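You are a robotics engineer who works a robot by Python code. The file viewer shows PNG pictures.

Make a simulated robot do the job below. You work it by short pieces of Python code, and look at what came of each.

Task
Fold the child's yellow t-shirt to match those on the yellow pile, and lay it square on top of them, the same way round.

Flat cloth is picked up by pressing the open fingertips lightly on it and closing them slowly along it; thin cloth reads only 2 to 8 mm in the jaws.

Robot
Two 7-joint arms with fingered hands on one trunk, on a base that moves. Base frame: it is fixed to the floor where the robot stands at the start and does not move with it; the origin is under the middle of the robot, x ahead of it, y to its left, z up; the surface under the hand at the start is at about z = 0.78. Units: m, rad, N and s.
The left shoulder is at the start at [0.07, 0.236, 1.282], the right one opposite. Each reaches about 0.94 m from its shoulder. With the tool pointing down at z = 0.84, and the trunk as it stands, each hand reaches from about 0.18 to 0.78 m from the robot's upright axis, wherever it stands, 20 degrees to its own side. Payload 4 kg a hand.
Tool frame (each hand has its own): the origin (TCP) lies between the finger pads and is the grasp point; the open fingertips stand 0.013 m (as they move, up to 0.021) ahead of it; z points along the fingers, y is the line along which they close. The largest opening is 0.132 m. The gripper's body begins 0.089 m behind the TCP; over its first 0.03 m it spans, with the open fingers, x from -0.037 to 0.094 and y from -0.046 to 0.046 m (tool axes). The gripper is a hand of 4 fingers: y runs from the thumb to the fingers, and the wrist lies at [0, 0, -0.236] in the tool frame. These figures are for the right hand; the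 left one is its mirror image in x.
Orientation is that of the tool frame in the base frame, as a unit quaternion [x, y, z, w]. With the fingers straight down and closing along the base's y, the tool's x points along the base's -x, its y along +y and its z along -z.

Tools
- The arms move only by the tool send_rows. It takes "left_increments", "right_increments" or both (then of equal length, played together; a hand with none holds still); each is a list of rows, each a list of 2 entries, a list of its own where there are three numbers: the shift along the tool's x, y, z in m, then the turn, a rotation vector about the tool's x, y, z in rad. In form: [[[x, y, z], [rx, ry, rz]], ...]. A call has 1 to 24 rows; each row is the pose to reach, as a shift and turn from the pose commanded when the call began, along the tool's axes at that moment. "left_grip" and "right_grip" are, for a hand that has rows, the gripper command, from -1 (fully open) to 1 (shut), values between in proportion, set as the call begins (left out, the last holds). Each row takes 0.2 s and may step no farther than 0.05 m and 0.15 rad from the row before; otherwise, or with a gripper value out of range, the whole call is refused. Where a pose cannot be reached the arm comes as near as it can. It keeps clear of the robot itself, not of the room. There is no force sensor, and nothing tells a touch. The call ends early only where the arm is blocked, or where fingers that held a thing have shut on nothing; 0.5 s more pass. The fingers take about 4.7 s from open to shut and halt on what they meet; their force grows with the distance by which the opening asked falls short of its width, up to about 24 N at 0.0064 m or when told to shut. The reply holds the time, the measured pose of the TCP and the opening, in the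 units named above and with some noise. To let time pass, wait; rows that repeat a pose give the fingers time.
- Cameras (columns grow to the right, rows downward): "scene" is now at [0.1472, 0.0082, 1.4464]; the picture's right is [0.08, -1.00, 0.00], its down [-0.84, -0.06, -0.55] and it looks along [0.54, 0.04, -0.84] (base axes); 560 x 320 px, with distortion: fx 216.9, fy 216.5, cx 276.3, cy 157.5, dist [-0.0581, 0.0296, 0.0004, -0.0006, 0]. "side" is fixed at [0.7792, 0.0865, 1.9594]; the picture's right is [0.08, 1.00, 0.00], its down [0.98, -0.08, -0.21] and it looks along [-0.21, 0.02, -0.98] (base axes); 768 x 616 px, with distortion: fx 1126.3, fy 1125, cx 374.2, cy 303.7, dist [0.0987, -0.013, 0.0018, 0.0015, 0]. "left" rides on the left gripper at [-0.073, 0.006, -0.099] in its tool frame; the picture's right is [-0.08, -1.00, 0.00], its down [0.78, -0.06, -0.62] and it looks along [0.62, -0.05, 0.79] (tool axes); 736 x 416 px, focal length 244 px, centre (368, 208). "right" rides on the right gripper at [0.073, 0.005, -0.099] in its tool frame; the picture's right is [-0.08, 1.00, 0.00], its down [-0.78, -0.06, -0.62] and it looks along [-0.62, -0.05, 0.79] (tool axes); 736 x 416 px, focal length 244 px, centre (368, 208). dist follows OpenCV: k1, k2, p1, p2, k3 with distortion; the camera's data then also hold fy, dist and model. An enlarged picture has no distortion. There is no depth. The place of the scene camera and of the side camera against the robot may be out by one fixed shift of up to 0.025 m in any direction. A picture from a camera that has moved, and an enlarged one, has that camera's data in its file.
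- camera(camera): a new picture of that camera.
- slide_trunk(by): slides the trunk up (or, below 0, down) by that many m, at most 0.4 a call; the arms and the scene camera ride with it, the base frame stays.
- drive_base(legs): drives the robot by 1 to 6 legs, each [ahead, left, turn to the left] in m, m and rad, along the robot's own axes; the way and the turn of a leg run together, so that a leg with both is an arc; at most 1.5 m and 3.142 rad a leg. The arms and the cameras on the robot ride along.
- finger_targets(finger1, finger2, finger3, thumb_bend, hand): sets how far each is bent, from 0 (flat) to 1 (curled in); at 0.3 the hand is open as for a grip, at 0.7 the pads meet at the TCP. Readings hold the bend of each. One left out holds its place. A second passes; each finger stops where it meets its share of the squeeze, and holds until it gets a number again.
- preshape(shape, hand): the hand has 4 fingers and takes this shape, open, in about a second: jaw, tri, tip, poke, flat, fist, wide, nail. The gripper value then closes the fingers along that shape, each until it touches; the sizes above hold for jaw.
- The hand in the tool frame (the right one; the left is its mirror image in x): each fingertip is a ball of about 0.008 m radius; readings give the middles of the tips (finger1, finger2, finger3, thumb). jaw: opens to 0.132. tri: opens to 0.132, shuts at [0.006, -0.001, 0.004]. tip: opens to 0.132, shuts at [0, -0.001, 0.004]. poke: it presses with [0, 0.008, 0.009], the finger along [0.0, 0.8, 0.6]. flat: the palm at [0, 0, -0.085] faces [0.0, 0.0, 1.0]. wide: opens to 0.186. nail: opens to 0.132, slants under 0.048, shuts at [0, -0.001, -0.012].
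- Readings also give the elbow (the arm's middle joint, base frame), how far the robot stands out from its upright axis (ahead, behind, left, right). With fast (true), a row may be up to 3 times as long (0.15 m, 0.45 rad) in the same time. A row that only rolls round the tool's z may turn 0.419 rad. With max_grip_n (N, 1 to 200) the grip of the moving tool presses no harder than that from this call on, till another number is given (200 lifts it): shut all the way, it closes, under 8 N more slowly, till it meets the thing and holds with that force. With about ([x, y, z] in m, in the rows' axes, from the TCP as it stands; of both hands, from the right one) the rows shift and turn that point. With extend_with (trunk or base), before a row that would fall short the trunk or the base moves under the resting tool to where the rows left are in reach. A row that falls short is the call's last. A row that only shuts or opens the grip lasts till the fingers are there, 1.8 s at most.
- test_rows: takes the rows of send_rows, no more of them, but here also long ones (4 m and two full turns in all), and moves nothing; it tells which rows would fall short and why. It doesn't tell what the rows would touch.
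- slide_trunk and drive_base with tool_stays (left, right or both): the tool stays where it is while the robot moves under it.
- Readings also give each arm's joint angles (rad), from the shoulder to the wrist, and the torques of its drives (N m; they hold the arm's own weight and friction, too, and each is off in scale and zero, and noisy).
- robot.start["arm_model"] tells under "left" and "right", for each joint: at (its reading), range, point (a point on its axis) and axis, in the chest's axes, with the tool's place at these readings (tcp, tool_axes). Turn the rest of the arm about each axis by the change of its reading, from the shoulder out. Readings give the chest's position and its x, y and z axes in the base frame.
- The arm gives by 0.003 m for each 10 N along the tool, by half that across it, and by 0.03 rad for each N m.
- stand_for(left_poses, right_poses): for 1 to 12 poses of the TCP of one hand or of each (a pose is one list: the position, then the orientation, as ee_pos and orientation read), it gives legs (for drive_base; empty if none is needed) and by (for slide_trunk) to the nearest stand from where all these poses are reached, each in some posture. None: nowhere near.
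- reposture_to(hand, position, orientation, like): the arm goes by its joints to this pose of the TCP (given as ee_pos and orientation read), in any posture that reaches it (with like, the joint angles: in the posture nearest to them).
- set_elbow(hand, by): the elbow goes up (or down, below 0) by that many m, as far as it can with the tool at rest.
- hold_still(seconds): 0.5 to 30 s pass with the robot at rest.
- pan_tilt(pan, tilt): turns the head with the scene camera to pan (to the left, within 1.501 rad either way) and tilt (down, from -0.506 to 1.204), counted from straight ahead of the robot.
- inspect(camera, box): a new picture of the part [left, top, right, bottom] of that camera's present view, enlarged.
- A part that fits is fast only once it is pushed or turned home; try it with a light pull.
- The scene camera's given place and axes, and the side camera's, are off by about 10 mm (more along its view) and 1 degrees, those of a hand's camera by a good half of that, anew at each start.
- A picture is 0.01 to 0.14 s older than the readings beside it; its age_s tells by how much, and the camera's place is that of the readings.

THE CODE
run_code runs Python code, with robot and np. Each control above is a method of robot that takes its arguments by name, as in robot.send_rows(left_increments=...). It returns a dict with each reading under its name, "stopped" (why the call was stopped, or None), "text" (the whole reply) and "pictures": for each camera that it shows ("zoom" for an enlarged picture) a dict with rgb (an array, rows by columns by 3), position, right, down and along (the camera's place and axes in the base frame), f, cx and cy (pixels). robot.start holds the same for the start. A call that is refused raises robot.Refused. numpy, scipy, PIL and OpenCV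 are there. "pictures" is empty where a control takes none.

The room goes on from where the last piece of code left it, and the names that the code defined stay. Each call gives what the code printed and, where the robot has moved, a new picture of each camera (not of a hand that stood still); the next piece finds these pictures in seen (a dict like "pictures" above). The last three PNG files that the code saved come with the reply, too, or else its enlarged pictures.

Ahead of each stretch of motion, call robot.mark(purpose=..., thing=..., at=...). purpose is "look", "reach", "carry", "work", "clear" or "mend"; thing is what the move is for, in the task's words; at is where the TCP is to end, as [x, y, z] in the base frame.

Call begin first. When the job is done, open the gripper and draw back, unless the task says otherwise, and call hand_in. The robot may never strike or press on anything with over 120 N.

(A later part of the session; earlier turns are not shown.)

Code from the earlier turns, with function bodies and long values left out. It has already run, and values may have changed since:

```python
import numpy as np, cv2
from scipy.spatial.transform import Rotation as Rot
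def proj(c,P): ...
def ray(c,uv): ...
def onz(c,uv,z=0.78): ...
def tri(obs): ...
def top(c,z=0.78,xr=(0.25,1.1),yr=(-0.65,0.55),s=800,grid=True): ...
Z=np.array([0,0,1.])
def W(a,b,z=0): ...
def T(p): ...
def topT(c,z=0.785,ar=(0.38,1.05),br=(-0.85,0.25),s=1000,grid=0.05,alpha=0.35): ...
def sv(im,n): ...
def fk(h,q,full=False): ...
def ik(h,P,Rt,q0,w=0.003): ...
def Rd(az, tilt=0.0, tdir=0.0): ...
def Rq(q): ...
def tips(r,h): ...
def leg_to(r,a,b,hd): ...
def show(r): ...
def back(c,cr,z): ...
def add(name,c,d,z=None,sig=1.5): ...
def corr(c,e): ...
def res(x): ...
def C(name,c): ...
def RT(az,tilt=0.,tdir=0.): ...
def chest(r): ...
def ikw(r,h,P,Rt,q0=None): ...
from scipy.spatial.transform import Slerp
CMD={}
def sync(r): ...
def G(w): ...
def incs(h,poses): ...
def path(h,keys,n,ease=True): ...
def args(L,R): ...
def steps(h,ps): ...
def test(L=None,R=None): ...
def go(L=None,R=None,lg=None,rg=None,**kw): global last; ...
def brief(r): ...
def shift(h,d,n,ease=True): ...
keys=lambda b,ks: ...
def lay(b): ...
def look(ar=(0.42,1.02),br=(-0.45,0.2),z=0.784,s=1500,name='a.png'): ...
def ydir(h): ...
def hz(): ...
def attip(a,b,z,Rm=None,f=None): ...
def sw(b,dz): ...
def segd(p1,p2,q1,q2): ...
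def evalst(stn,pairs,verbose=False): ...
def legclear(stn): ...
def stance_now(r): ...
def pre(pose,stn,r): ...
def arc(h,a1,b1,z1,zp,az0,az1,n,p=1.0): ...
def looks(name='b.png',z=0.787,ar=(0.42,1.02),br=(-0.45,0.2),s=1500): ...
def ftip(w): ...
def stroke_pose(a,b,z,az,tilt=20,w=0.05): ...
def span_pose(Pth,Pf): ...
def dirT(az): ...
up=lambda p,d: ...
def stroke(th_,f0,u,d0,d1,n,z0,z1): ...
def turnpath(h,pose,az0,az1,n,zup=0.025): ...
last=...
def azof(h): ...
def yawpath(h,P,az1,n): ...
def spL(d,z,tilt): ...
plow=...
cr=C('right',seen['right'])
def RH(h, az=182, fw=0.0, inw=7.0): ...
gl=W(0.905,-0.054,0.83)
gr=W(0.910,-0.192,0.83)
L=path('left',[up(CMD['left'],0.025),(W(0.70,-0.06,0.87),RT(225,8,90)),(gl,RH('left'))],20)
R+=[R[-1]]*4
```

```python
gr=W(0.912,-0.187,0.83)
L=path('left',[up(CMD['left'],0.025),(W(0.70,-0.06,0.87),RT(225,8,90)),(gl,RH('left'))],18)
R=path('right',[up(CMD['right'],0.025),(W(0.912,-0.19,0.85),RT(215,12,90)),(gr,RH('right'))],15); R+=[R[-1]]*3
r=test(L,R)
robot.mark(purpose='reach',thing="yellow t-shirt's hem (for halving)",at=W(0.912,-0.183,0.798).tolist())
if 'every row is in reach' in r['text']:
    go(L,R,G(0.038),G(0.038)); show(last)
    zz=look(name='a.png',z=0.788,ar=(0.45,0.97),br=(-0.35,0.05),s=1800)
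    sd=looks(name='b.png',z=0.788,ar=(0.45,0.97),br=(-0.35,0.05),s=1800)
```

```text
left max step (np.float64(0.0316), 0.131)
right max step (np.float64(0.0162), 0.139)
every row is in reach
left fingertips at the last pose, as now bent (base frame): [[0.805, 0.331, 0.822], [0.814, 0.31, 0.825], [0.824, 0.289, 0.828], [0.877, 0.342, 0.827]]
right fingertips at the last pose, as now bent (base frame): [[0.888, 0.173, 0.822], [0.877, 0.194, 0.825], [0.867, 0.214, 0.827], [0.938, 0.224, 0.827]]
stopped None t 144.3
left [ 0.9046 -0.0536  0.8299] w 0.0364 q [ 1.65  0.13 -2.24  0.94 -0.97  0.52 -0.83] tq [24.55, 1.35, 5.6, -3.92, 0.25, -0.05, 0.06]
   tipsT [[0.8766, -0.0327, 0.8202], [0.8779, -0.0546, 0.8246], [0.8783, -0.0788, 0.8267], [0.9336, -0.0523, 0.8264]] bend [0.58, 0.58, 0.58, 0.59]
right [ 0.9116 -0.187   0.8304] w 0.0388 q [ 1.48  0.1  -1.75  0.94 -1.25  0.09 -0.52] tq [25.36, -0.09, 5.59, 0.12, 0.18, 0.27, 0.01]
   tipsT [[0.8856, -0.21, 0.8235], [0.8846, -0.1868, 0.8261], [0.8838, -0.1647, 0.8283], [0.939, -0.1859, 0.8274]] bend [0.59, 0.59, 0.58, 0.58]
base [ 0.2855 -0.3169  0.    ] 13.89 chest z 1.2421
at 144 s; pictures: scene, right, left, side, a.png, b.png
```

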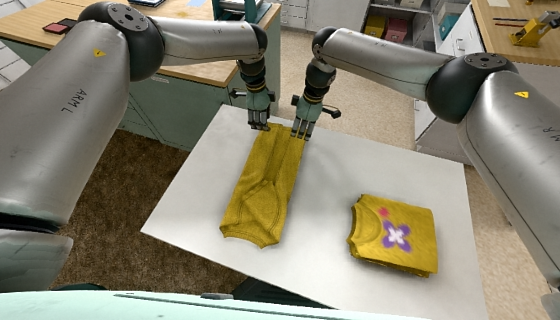

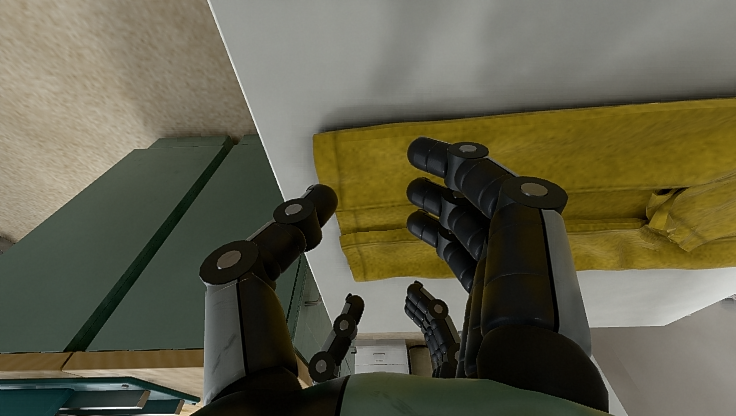

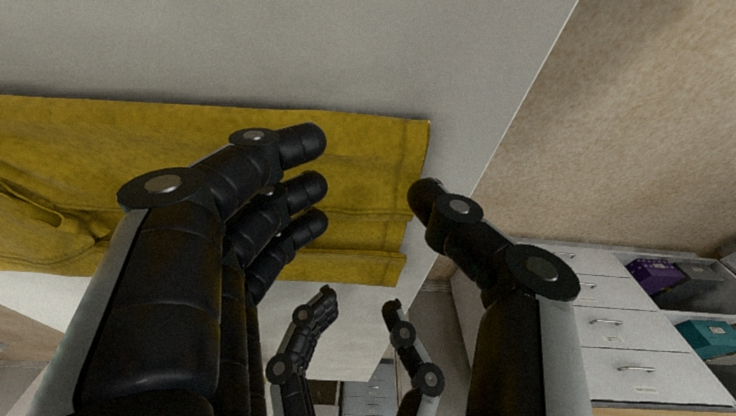

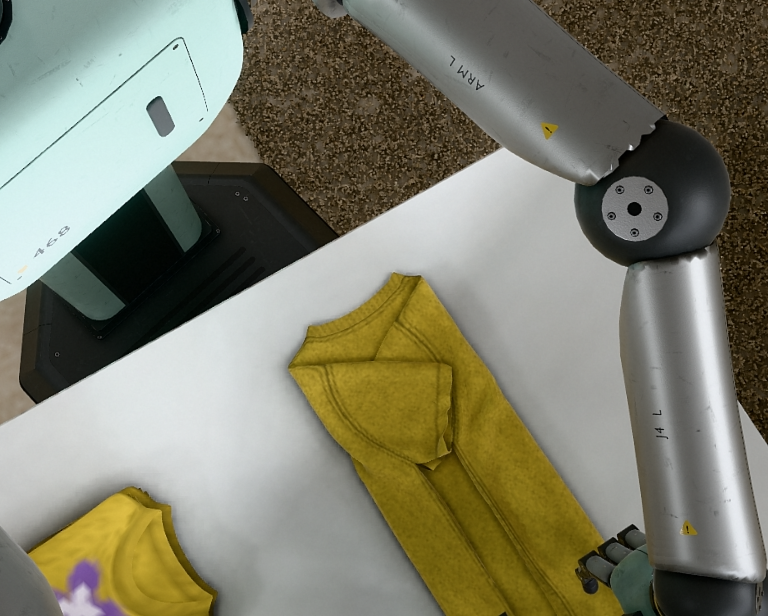

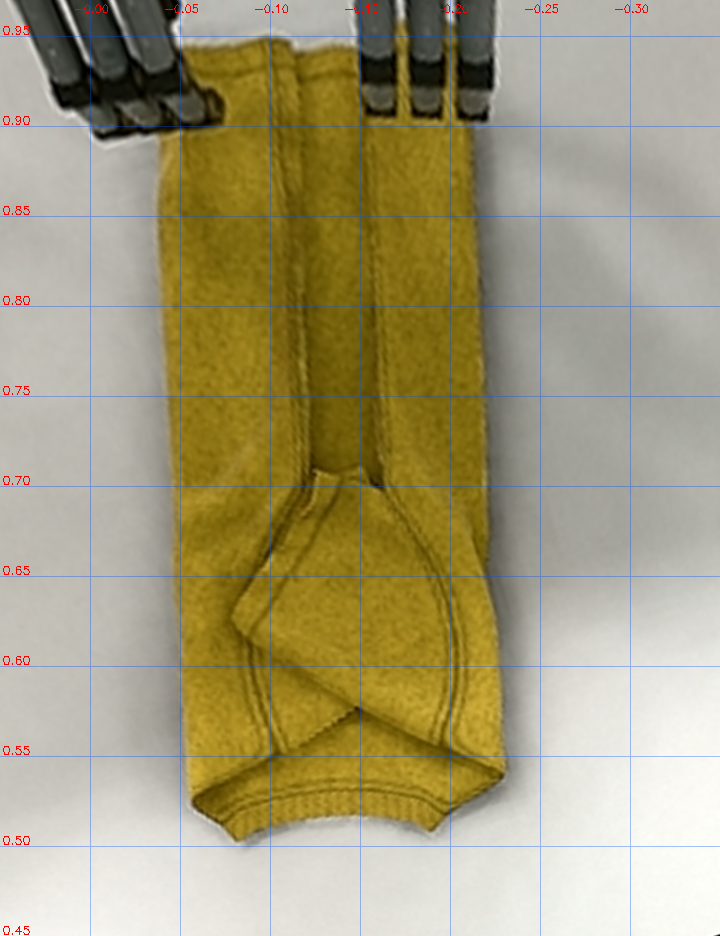

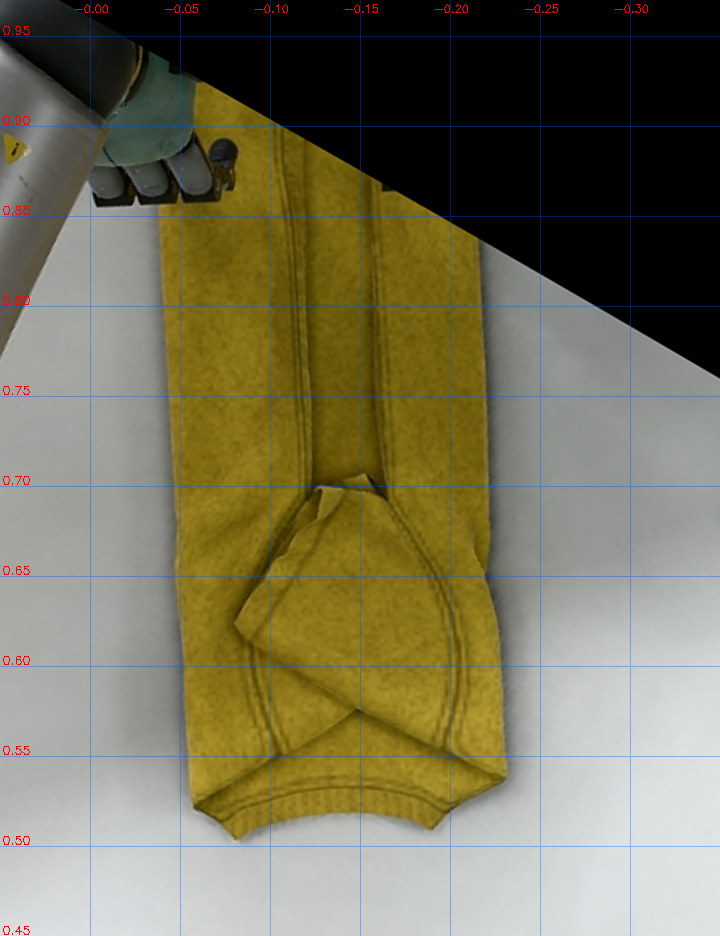

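```python
cl=[T(onz(C('left',seen['left']),uv,0.789)) for uv in [(430,120),(250,107),(413,213)]]
cr=[T(onz(C('right',seen['right']),uv,0.789)) for uv in [(313,135),(500,112),(336,210)]]
print(np.round(cl,3),np.round(cr,3))
gl=W(cl[0][0]+0.001-0.032,cl[0][1]-0.024,0); gr=W(cr[0][0]-0.001-0.032,cr[0][1]+0.022,0)
print(T(gl),T(gr))
Rl,Rr=RH('left',inw=5),RH('right',inw=5)
L=path('left',[(gl+0.801*Z,Rl)],5)+[(gl+0.7962*Z,Rl)]; R=path('right',[(gr+0.801*Z,Rr)],5)+[(gr+0.7965*Z,Rr)]
r=test(L,R)
if 'every row is in reach' in r['text']:
    go(L,R); show(last); hz()
```

```text
[[ 0.933 -0.031  0.789]
 [ 0.839 -0.037  0.789]
 [ 0.943 -0.102  0.789]] [[ 0.947 -0.201  0.789]
 [ 0.838 -0.211  0.789]
 [ 0.942 -0.136  0.789]]
[ 0.9022383  -0.05502514  0.        ] [ 0.91445882 -0.17939137  0.        ]
left max step (np.float64(0.0074), 0.009)
right max step (np.float64(0.0077), 0.009)
every row is in reach
left fingertips at the last pose, as now bent (base frame): [[0.809, 0.332, 0.788], [0.819, 0.311, 0.79], [0.829, 0.291, 0.792], [0.869, 0.337, 0.792]]
right fingertips at the last pose, as now bent (base frame): [[0.892, 0.184, 0.79], [0.882, 0.204, 0.792], [0.872, 0.225, 0.794], [0.931, 0.229, 0.794]]
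stopped None t 145.9
left [ 0.9021 -0.055   0.7979] w 0.0364 q [ 1.57  0.1  -2.2   0.87 -1.    0.45 -0.88] tq [21.27, -0.12, 3.69, -3.35, -0.01, 0.11, -0.07]
   tipsT [[0.874, -0.0338, 0.7889], [0.8754, -0.0559, 0.7925], [0.8758, -0.0802, 0.7936], [0.9311, -0.0537, 0.7945]] bend [0.58, 0.59, 0.58, 0.59]
right [ 0.914  -0.1786  0.8005] w 0.0388 q [ 1.44 -0.   -1.83  0.77 -1.21  0.13 -0.56] tq [22.72, 0.51, 3.74, -0.51, -0.07, -0.18, 0.1]
   tipsT [[0.888, -0.2018, 0.7942], [0.887, -0.1785, 0.796], [0.8862, -0.1564, 0.7976], [0.9414, -0.1776, 0.7975]] bend [0.59, 0.59, 0.58, 0.58]
base [ 0.2855 -0.3169  0.    ] 13.89 chest z 1.2426
at 146 s; pictures: scene, right, left, side, hands.png
```

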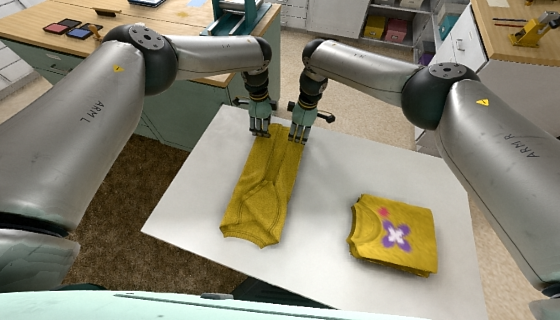

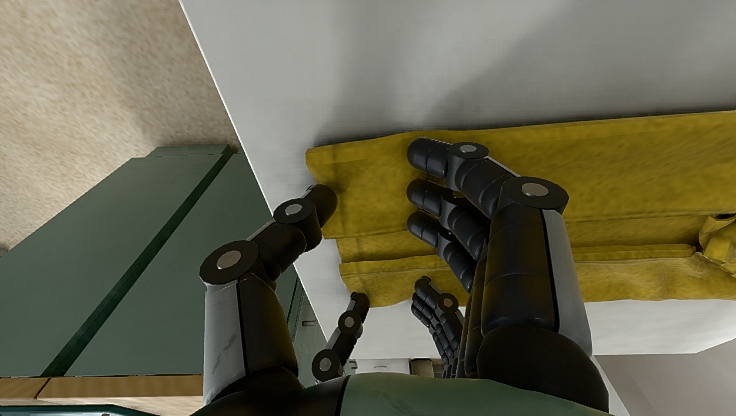

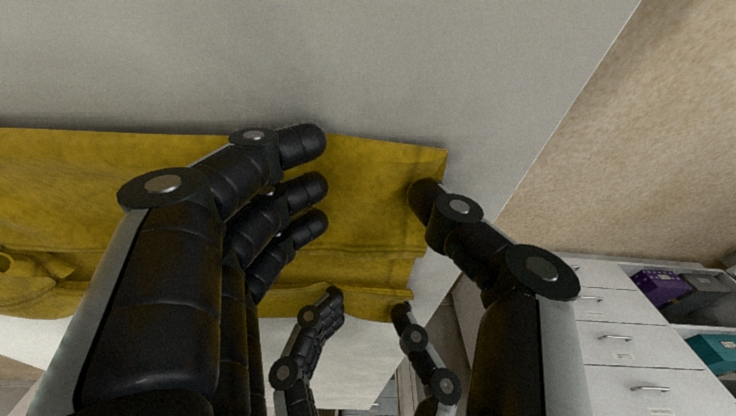

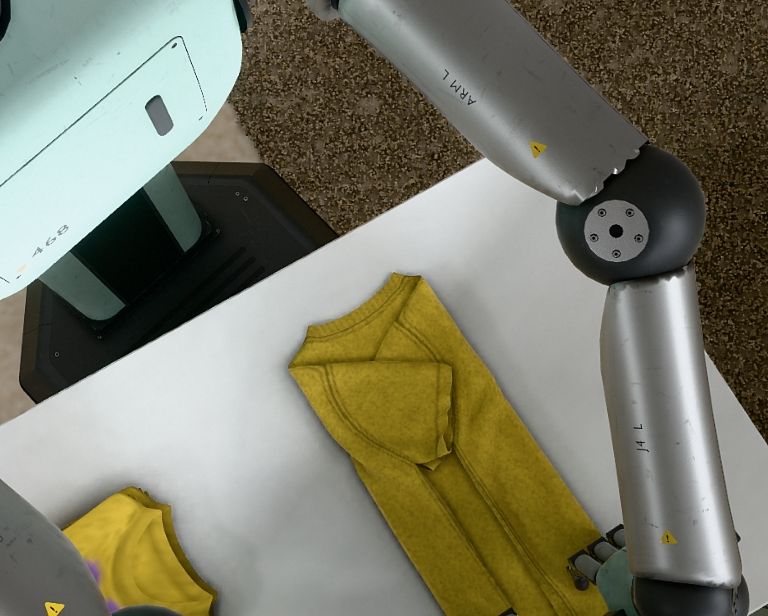

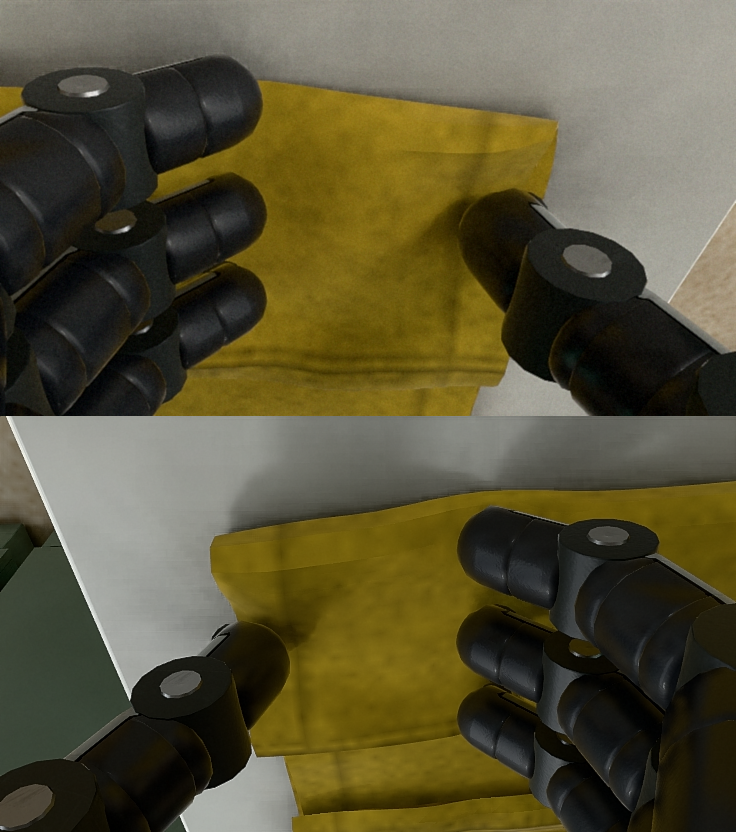

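```python
Rl,Rr=RH('left',inw=4,fw=-2),RH('right',inw=1.5,fw=-1.5)
pl_,pr_=CMD['left'][0],CMD['right'][0]+0.0005*Z
L=[(pl_,Rl)]; R=[(pr_,Rr)]
r=test(L,R)
if 'every row is in reach' in r['text']:
    go(L,R)
    go(shift('left',0.016*dirT(182),7,False),shift('right',0.016*dirT(182),7,False),1,1,max_grip_n=14); show(last); hz()
```

```text
left max step (np.float64(0.0), 0.039)
right max step (np.float64(0.0005), 0.066)
every row is in reach
left fingertips at the last pose, as now bent (base frame): [[0.809, 0.332, 0.79], [0.819, 0.311, 0.791], [0.829, 0.291, 0.793], [0.869, 0.337, 0.791]]
right fingertips at the last pose, as now bent (base frame): [[0.892, 0.183, 0.793], [0.882, 0.204, 0.793], [0.872, 0.224, 0.794], [0.931, 0.228, 0.794]]
stopped None t 148.8
left [ 0.8868 -0.0561  0.7989] w 0.0 q [ 1.53  0.13 -2.07  0.87 -1.13  0.36 -0.96] tq [20.48, 0.52, 4.43, -2.93, -0.24, -0.14, -0.02]
   tipsT [[0.8841, -0.0342, 0.7924], [0.8806, -0.057, 0.7921], [0.8843, -0.0794, 0.7949], [0.9017, -0.0556, 0.7945]] bend [0.72, 0.7, 0.72, 0.68]
right [ 0.8985 -0.1789  0.8002] w 0.0 q [ 1.44 -0.06 -1.85  0.72 -1.28  0.15 -0.55] tq [22.1, 1.24, 3.29, -0.51, -0.08, -0.43, 0.15]
   tipsT [[0.8939, -0.2016, 0.7932], [0.8875, -0.1783, 0.7949], [0.8924, -0.1562, 0.7956], [0.9123, -0.1778, 0.7952]] bend [0.71, 0.69, 0.71, 0.69]
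base [ 0.2855 -0.3169  0.    ] 13.89 chest z 1.2414
at 149 s; pictures: scene, right, left, side, hands.png
```

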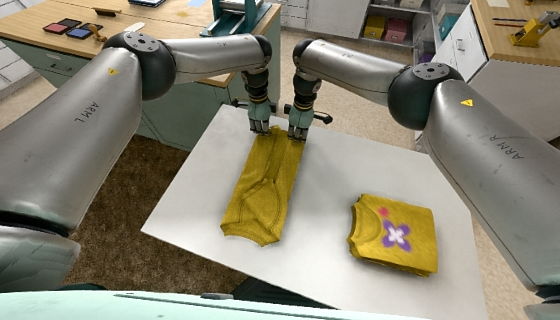

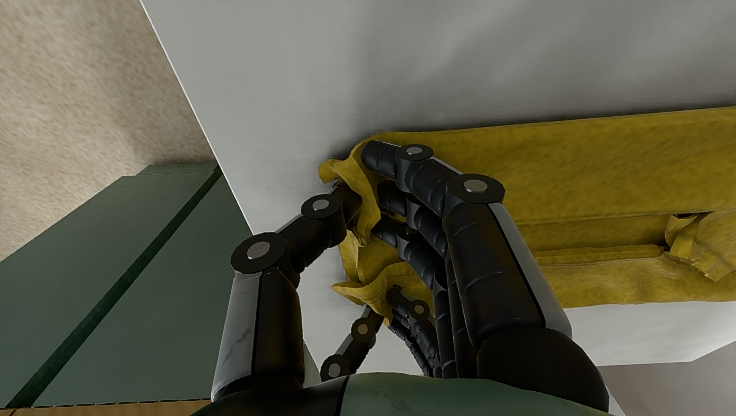

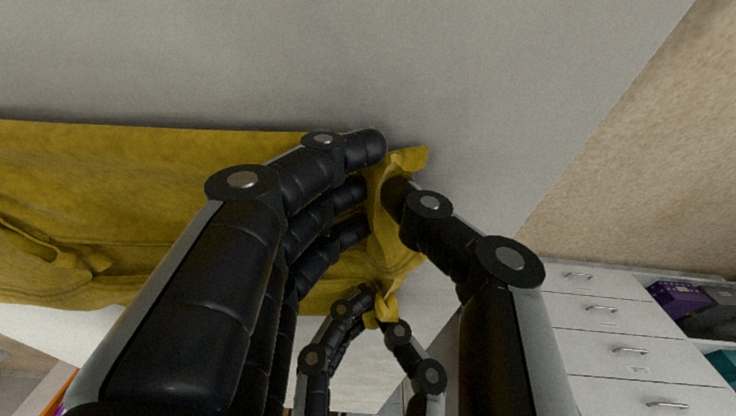

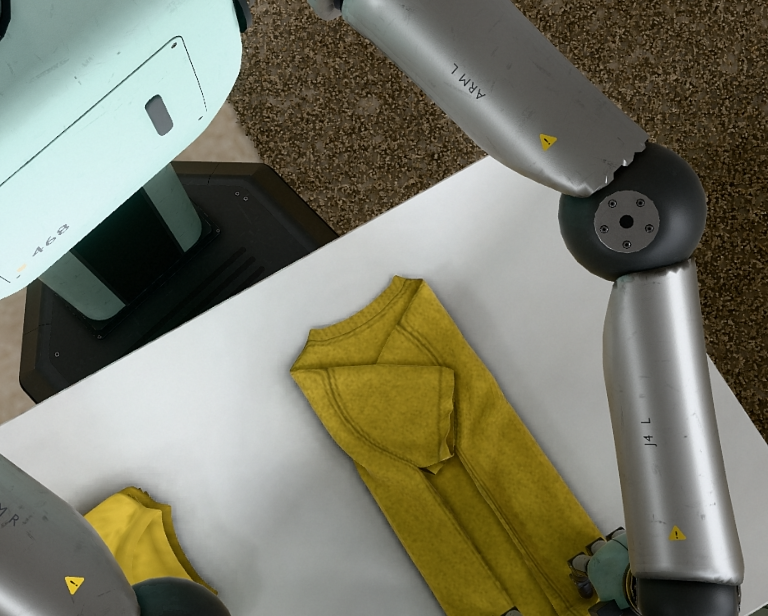

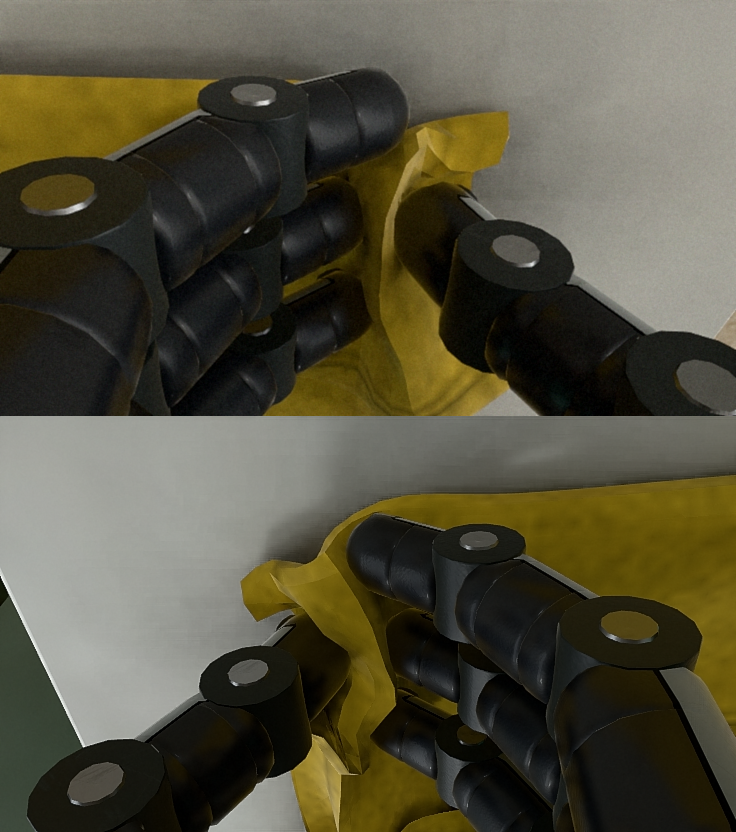

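```python
def arc2(h,a1,b1,z1,zp,R1,n):
    a0,b0,z0=T(CMD[h][0]); sl=Slerp([0,1],Rot.from_matrix([CMD[h][1],R1])); out=[]
    for i in range(1,n+1):
        u=i/n; u=0.6*u+0.4*(0.5-0.5*np.cos(np.pi*u)); f=np.pi*u; s=0.5-0.5*np.cos(f); s=0.6*s+0.4*u
        out.append((W(a0+(a1-a0)*s,b0+(b1-b0)*s,z0+(z1-z0)*s+(zp-(z0+z1)/2)*np.sin(f)),sl(min(1,s*1.5)).as_matrix()))
    return out
AL=arc2('left',0.632,-0.067,0.818,0.918,RH('left',inw=5),20); AR=arc2('right',0.634,-0.191,0.818,0.921,RH('right',inw=5),20)
r=test(AL,AR)
robot.mark(purpose='work',thing="yellow t-shirt (fold it in half)",at=AR[-1][0].tolist())
if 'every row is in reach' in r['text']:
    go(AL[:9],AR[:9]); show(last)
    sv(np.vstack([robot.inspect(camera=h,box=[180,40,560,340])['pictures']['zoom']['rgb'] for h in ['left','right']]),'hands.png')
    sv(robot.inspect(camera='side',box=[300,300,720,616])['pictures']['zoom']['rgb'],'a.png')
```

```text
left max step (np.float64(0.0216), 0.005)
right max step (np.float64(0.0223), 0.008)
every row is in reach
left fingertips at the last pose, as now bent (base frame): [[0.596, 0.223, 0.814], [0.595, 0.196, 0.812], [0.613, 0.18, 0.816], [0.613, 0.206, 0.814]]
right fingertips at the last pose, as now bent (base frame): [[0.669, 0.07, 0.813], [0.648, 0.085, 0.812], [0.646, 0.11, 0.815], [0.666, 0.094, 0.814]]
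stopped None t 153.3
left [ 0.7796 -0.0603  0.9136] w 0.0 q [ 1.78  0.5  -1.93  1.67 -1.24  0.21 -0.61] tq [20.32, 0.23, 7.97, -2.19, -0.25, -0.08, -0.05]
   tipsT [[0.7831, -0.0376, 0.9096], [0.7722, -0.061, 0.9061], [0.7805, -0.0833, 0.9109], [0.7903, -0.0602, 0.9108]] bend [0.75, 0.69, 0.73, 0.69]
right [ 0.7881 -0.1841  0.9177] w 0.0 q [ 1.77  0.18 -1.88  1.59 -1.23  0.19  0.05] tq [21.87, 1.58, 5.88, -1.31, -0.42, 0.08, 0.15]
   tipsT [[0.7925, -0.2071, 0.9131], [0.7794, -0.1837, 0.9119], [0.7899, -0.161, 0.9151], [0.7994, -0.1835, 0.9141]] bend [0.75, 0.69, 0.74, 0.69]
base [ 0.2854 -0.3169  0.    ] 13.89 chest z 1.243
at 153 s; pictures: scene, right, left, side, hands.png, a.png
```

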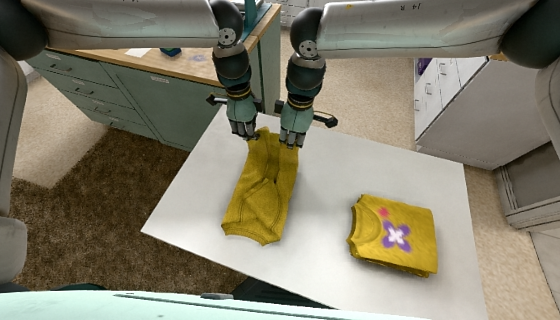

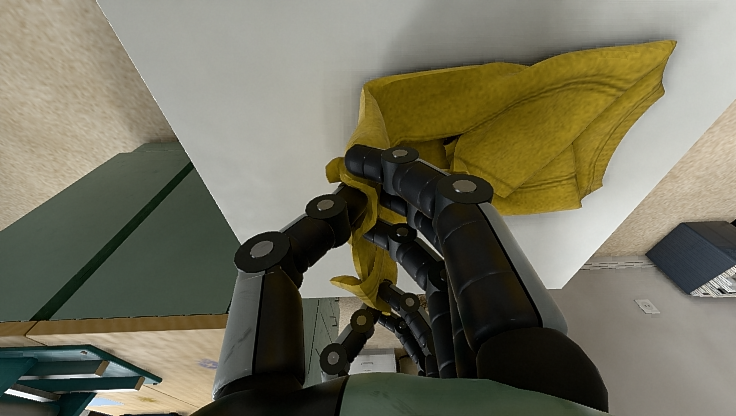

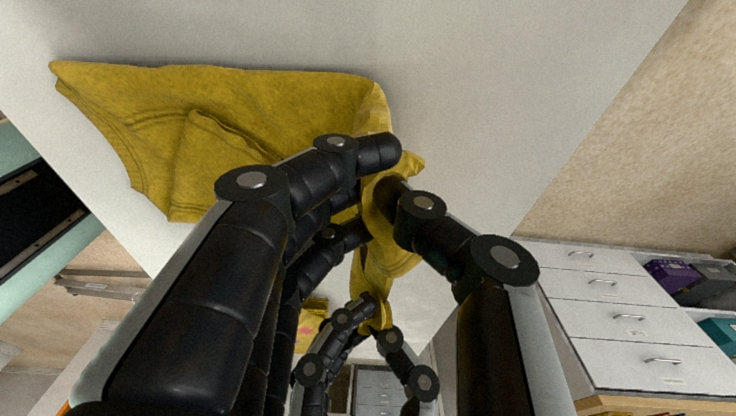

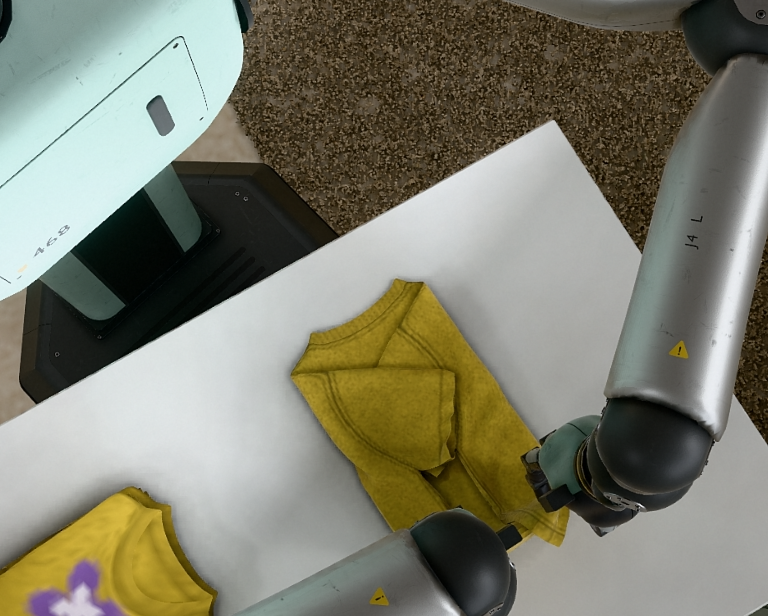

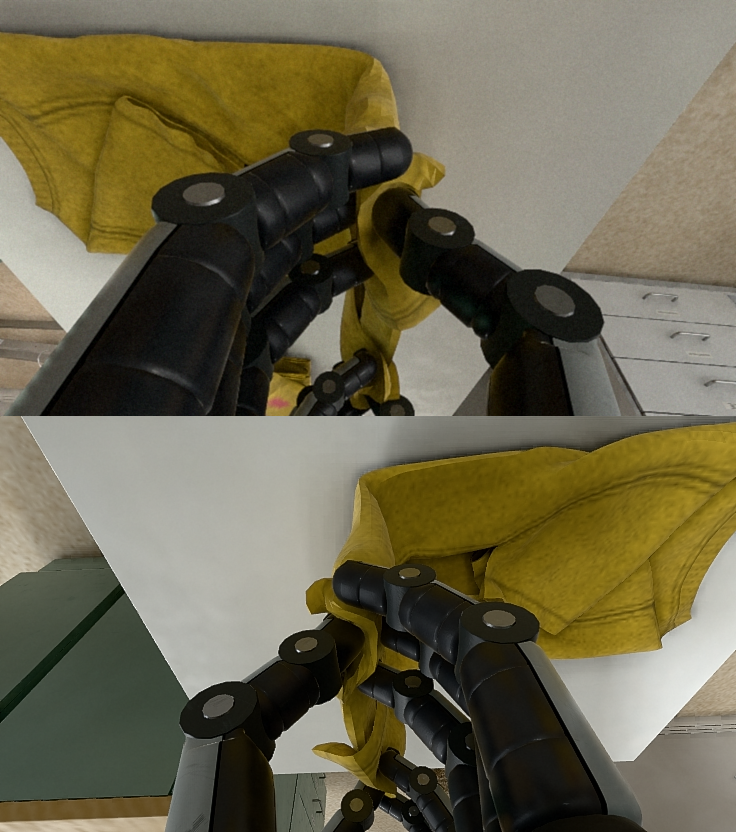

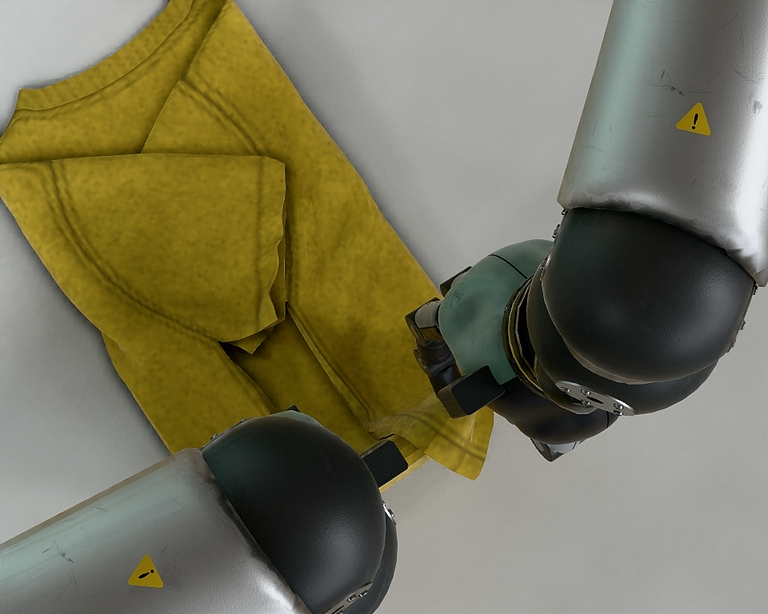

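```python
go(AL[9:],AR[9:]); show(last)
zz=look(name='a.png',z=0.792,ar=(0.45,0.85),br=(-0.32,0.03),s=2200)
sd=looks(name='b.png',z=0.792,ar=(0.45,0.85),br=(-0.32,0.03),s=2200)
sv(np.vstack([robot.inspect(camera=h,box=[120,40,640,334])['pictures']['zoom']['rgb'] for h in ['left','right']]),'hands.png')
```

```text
stopped None t 156.8
left [ 0.6306 -0.0672  0.8177] w 0.0 q [ 1.61  0.71 -2.01  2.14 -1.12 -0.16 -0.4 ] tq [15.91, 1.27, 6.66, 0.29, -0.19, -0.13, 0.05]
   tipsT [[0.6342, -0.0445, 0.8137], [0.6233, -0.0679, 0.8101], [0.6316, -0.0901, 0.815], [0.6414, -0.0671, 0.815]] bend [0.75, 0.69, 0.73, 0.69]
right [ 0.6333 -0.191   0.8185] w 0.0 q [ 1.57  0.12 -1.93  1.94 -1.15 -0.16  0.43] tq [17.7, 0.68, 6.2, 1.76, -0.16, 0.1, 0.08]
   tipsT [[0.6386, -0.2134, 0.8138], [0.6246, -0.1905, 0.8127], [0.635, -0.1679, 0.8164], [0.6446, -0.1903, 0.815]] bend [0.75, 0.69, 0.74, 0.69]
base [ 0.2855 -0.3169  0.    ] 13.89 chest z 1.2402
at 157 s; pictures: scene, right, left, side, a.png, b.png, hands.png
```

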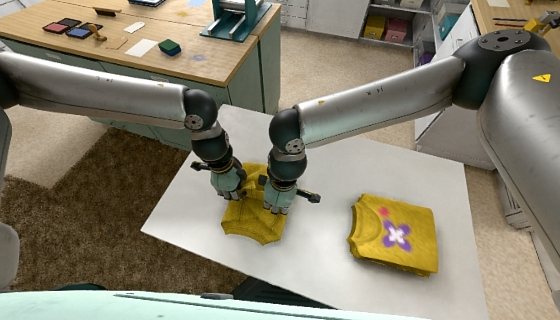

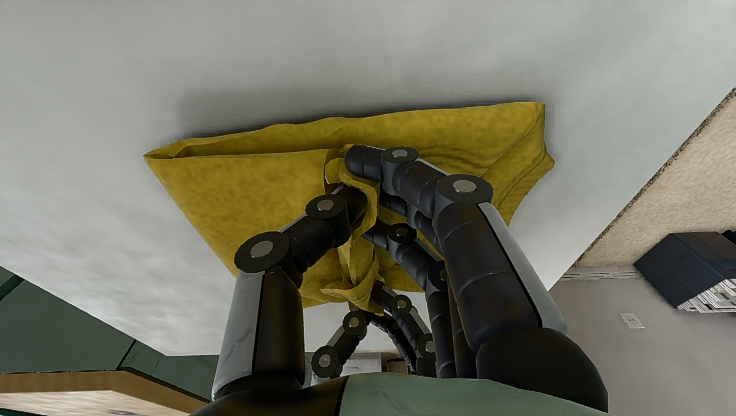

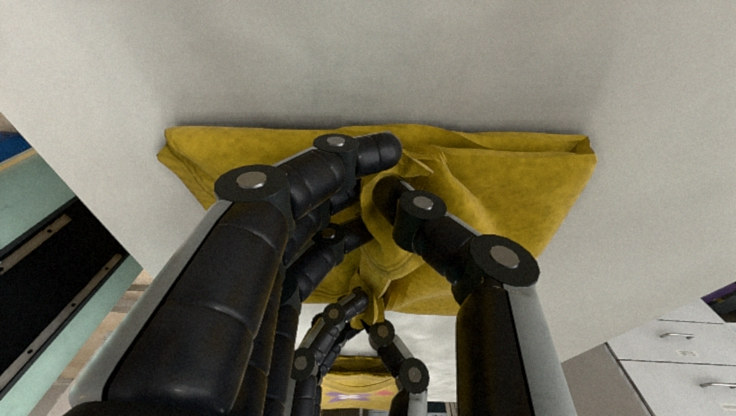

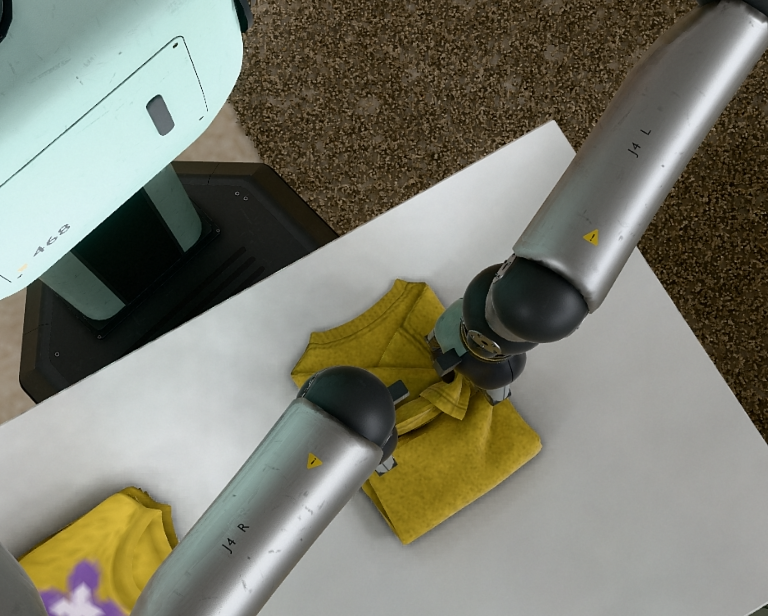

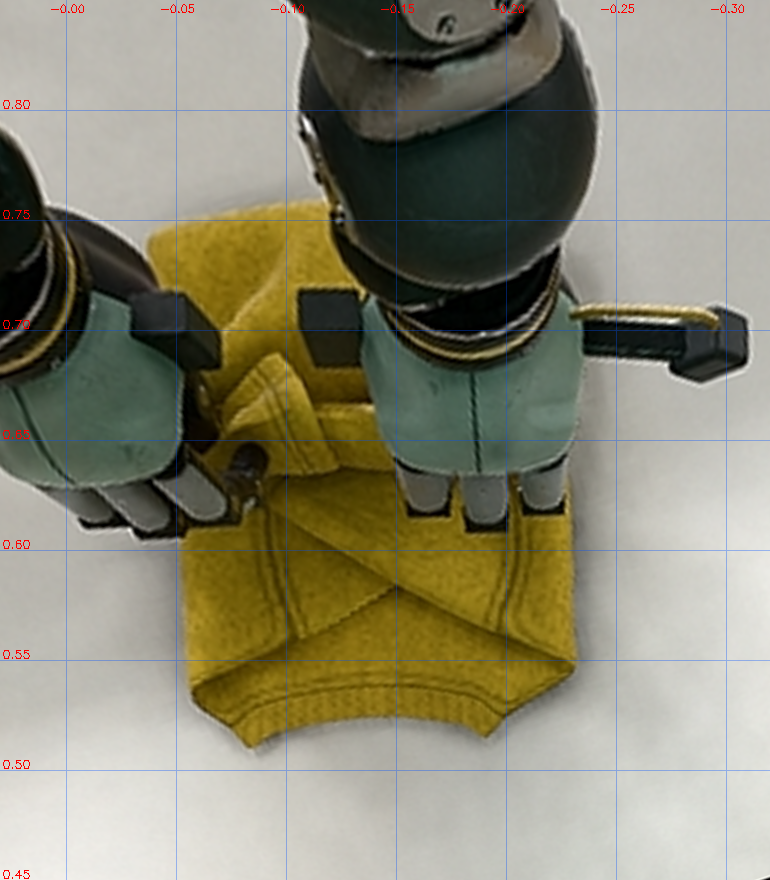

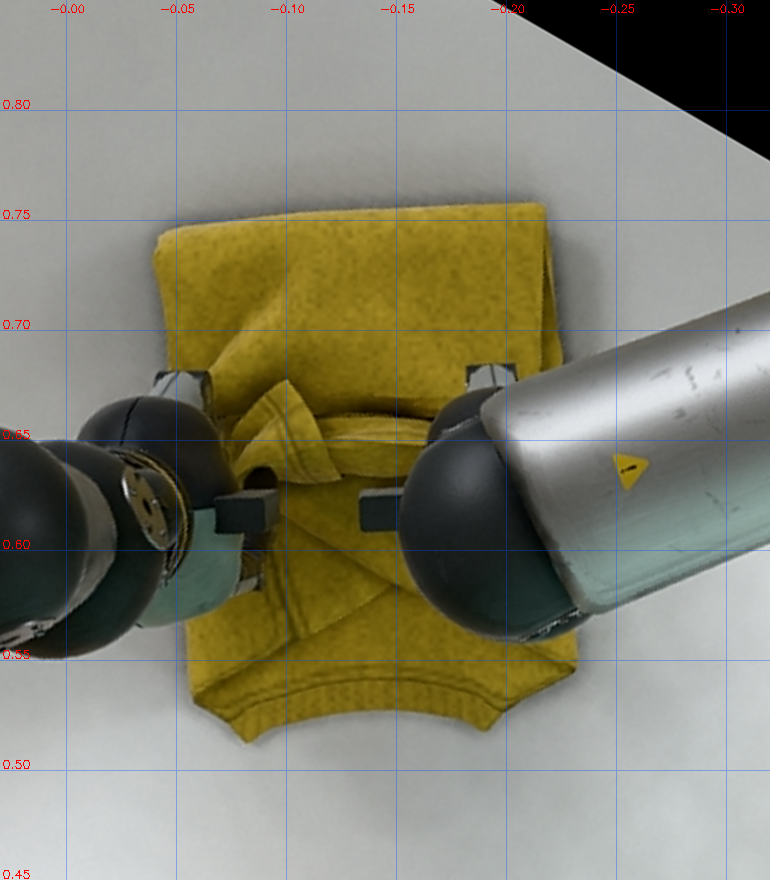

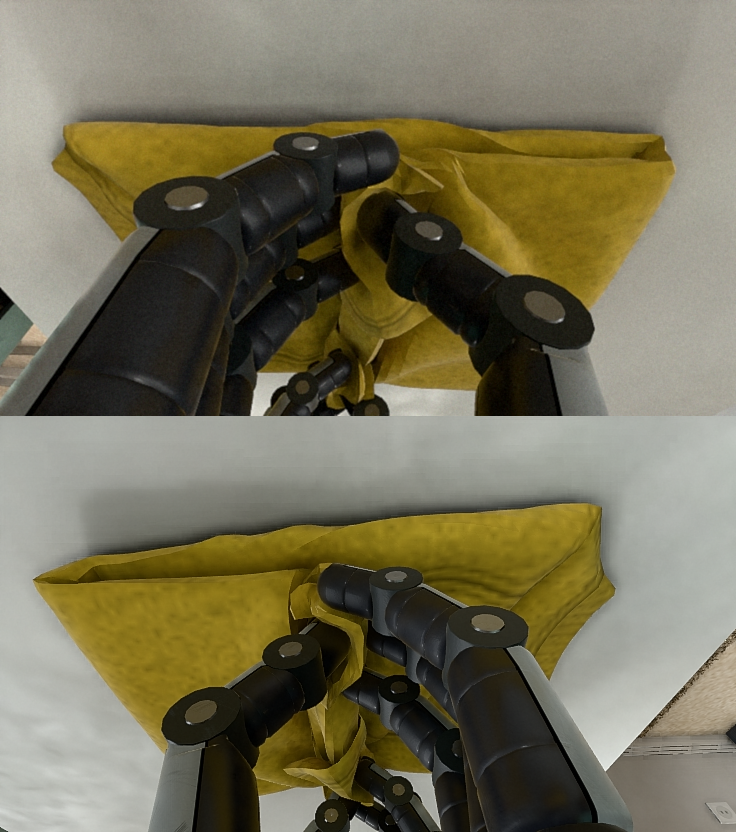

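```python
go(shift('left',0.021*dirT(182.5)-0.002*Z,4),shift('right',0.025*dirT(182.5)-0.002*Z,4))
sd=looks(name='c.png',z=0.792,ar=(0.45,0.85),br=(-0.32,0.03),s=2200)
def thumb_pose(h,a,b,z,tilt=20,w=0.05,inw=4):
    Rm=RH(h,inw=inw,fw=-tilt); return (W(a,b,z)-Rm@np.array([0,-(w/2+0.0095),0.004]),Rm)
L=path('left',[thumb_pose('left',0.640,-0.068,0.820)],9); R=path('right',[thumb_pose('right',0.642,-0.191,0.820)],9)
r=test(L+[thumb_pose('left',0.545,-0.072,0.803)],R+[thumb_pose('right',0.548,-0.195,0.803)])
if 'every row is in reach' in r['text']:
    go(L,R,G(0.05),G(0.05)); show(last)
    sd=looks(name='b.png',z=0.795,ar=(0.45,0.85),br=(-0.32,0.03),s=2200)
    sv(np.vstack([robot.inspect(camera=h,box=[120,40,640,334])['pictures']['zoom']['rgb'] for h in ['left','right']]),'hands.png')
```

```text
left max step (np.float64(0.0966), 0.05)
right max step (np.float64(0.0956), 0.05)
every row is in reach
left fingertips at the last pose, as now bent (base frame): [[0.49, 0.168, 0.813], [0.489, 0.141, 0.815], [0.507, 0.125, 0.816], [0.506, 0.15, 0.812]]
right fingertips at the last pose, as now bent (base frame): [[0.564, 0.016, 0.814], [0.542, 0.031, 0.816], [0.542, 0.056, 0.816], [0.56, 0.039, 0.811]]
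stopped None t 160.3
left [ 0.6092 -0.0696  0.8355] w 0.0493 q [ 1.65  0.57 -2.03  1.92 -1.24  0.26 -0.45] tq [17.49, 0.13, 6.71, 0.11, -0.23, 0.37, 0.02]
   tipsT [[0.5753, -0.0486, 0.8402], [0.5767, -0.0706, 0.8418], [0.5779, -0.0937, 0.8434], [0.64, -0.0686, 0.8198]] bend [0.55, 0.55, 0.55, 0.55]
right [ 0.611  -0.1924  0.8355] w 0.05 q [ 1.53  0.19 -1.88  1.81 -1.11  0.2   0.26] tq [19.44, 0.26, 6.25, 1.2, 0.39, 0.42, 0.09]
   tipsT [[0.5787, -0.216, 0.8404], [0.5788, -0.194, 0.8422], [0.5775, -0.1708, 0.8438], [0.6425, -0.1908, 0.8193]] bend [0.55, 0.55, 0.55, 0.55]
base [ 0.2855 -0.3169  0.    ] 13.89 chest z 1.2436
at 160 s; pictures: scene, right, left, side, c.png, b.png, hands.png
```

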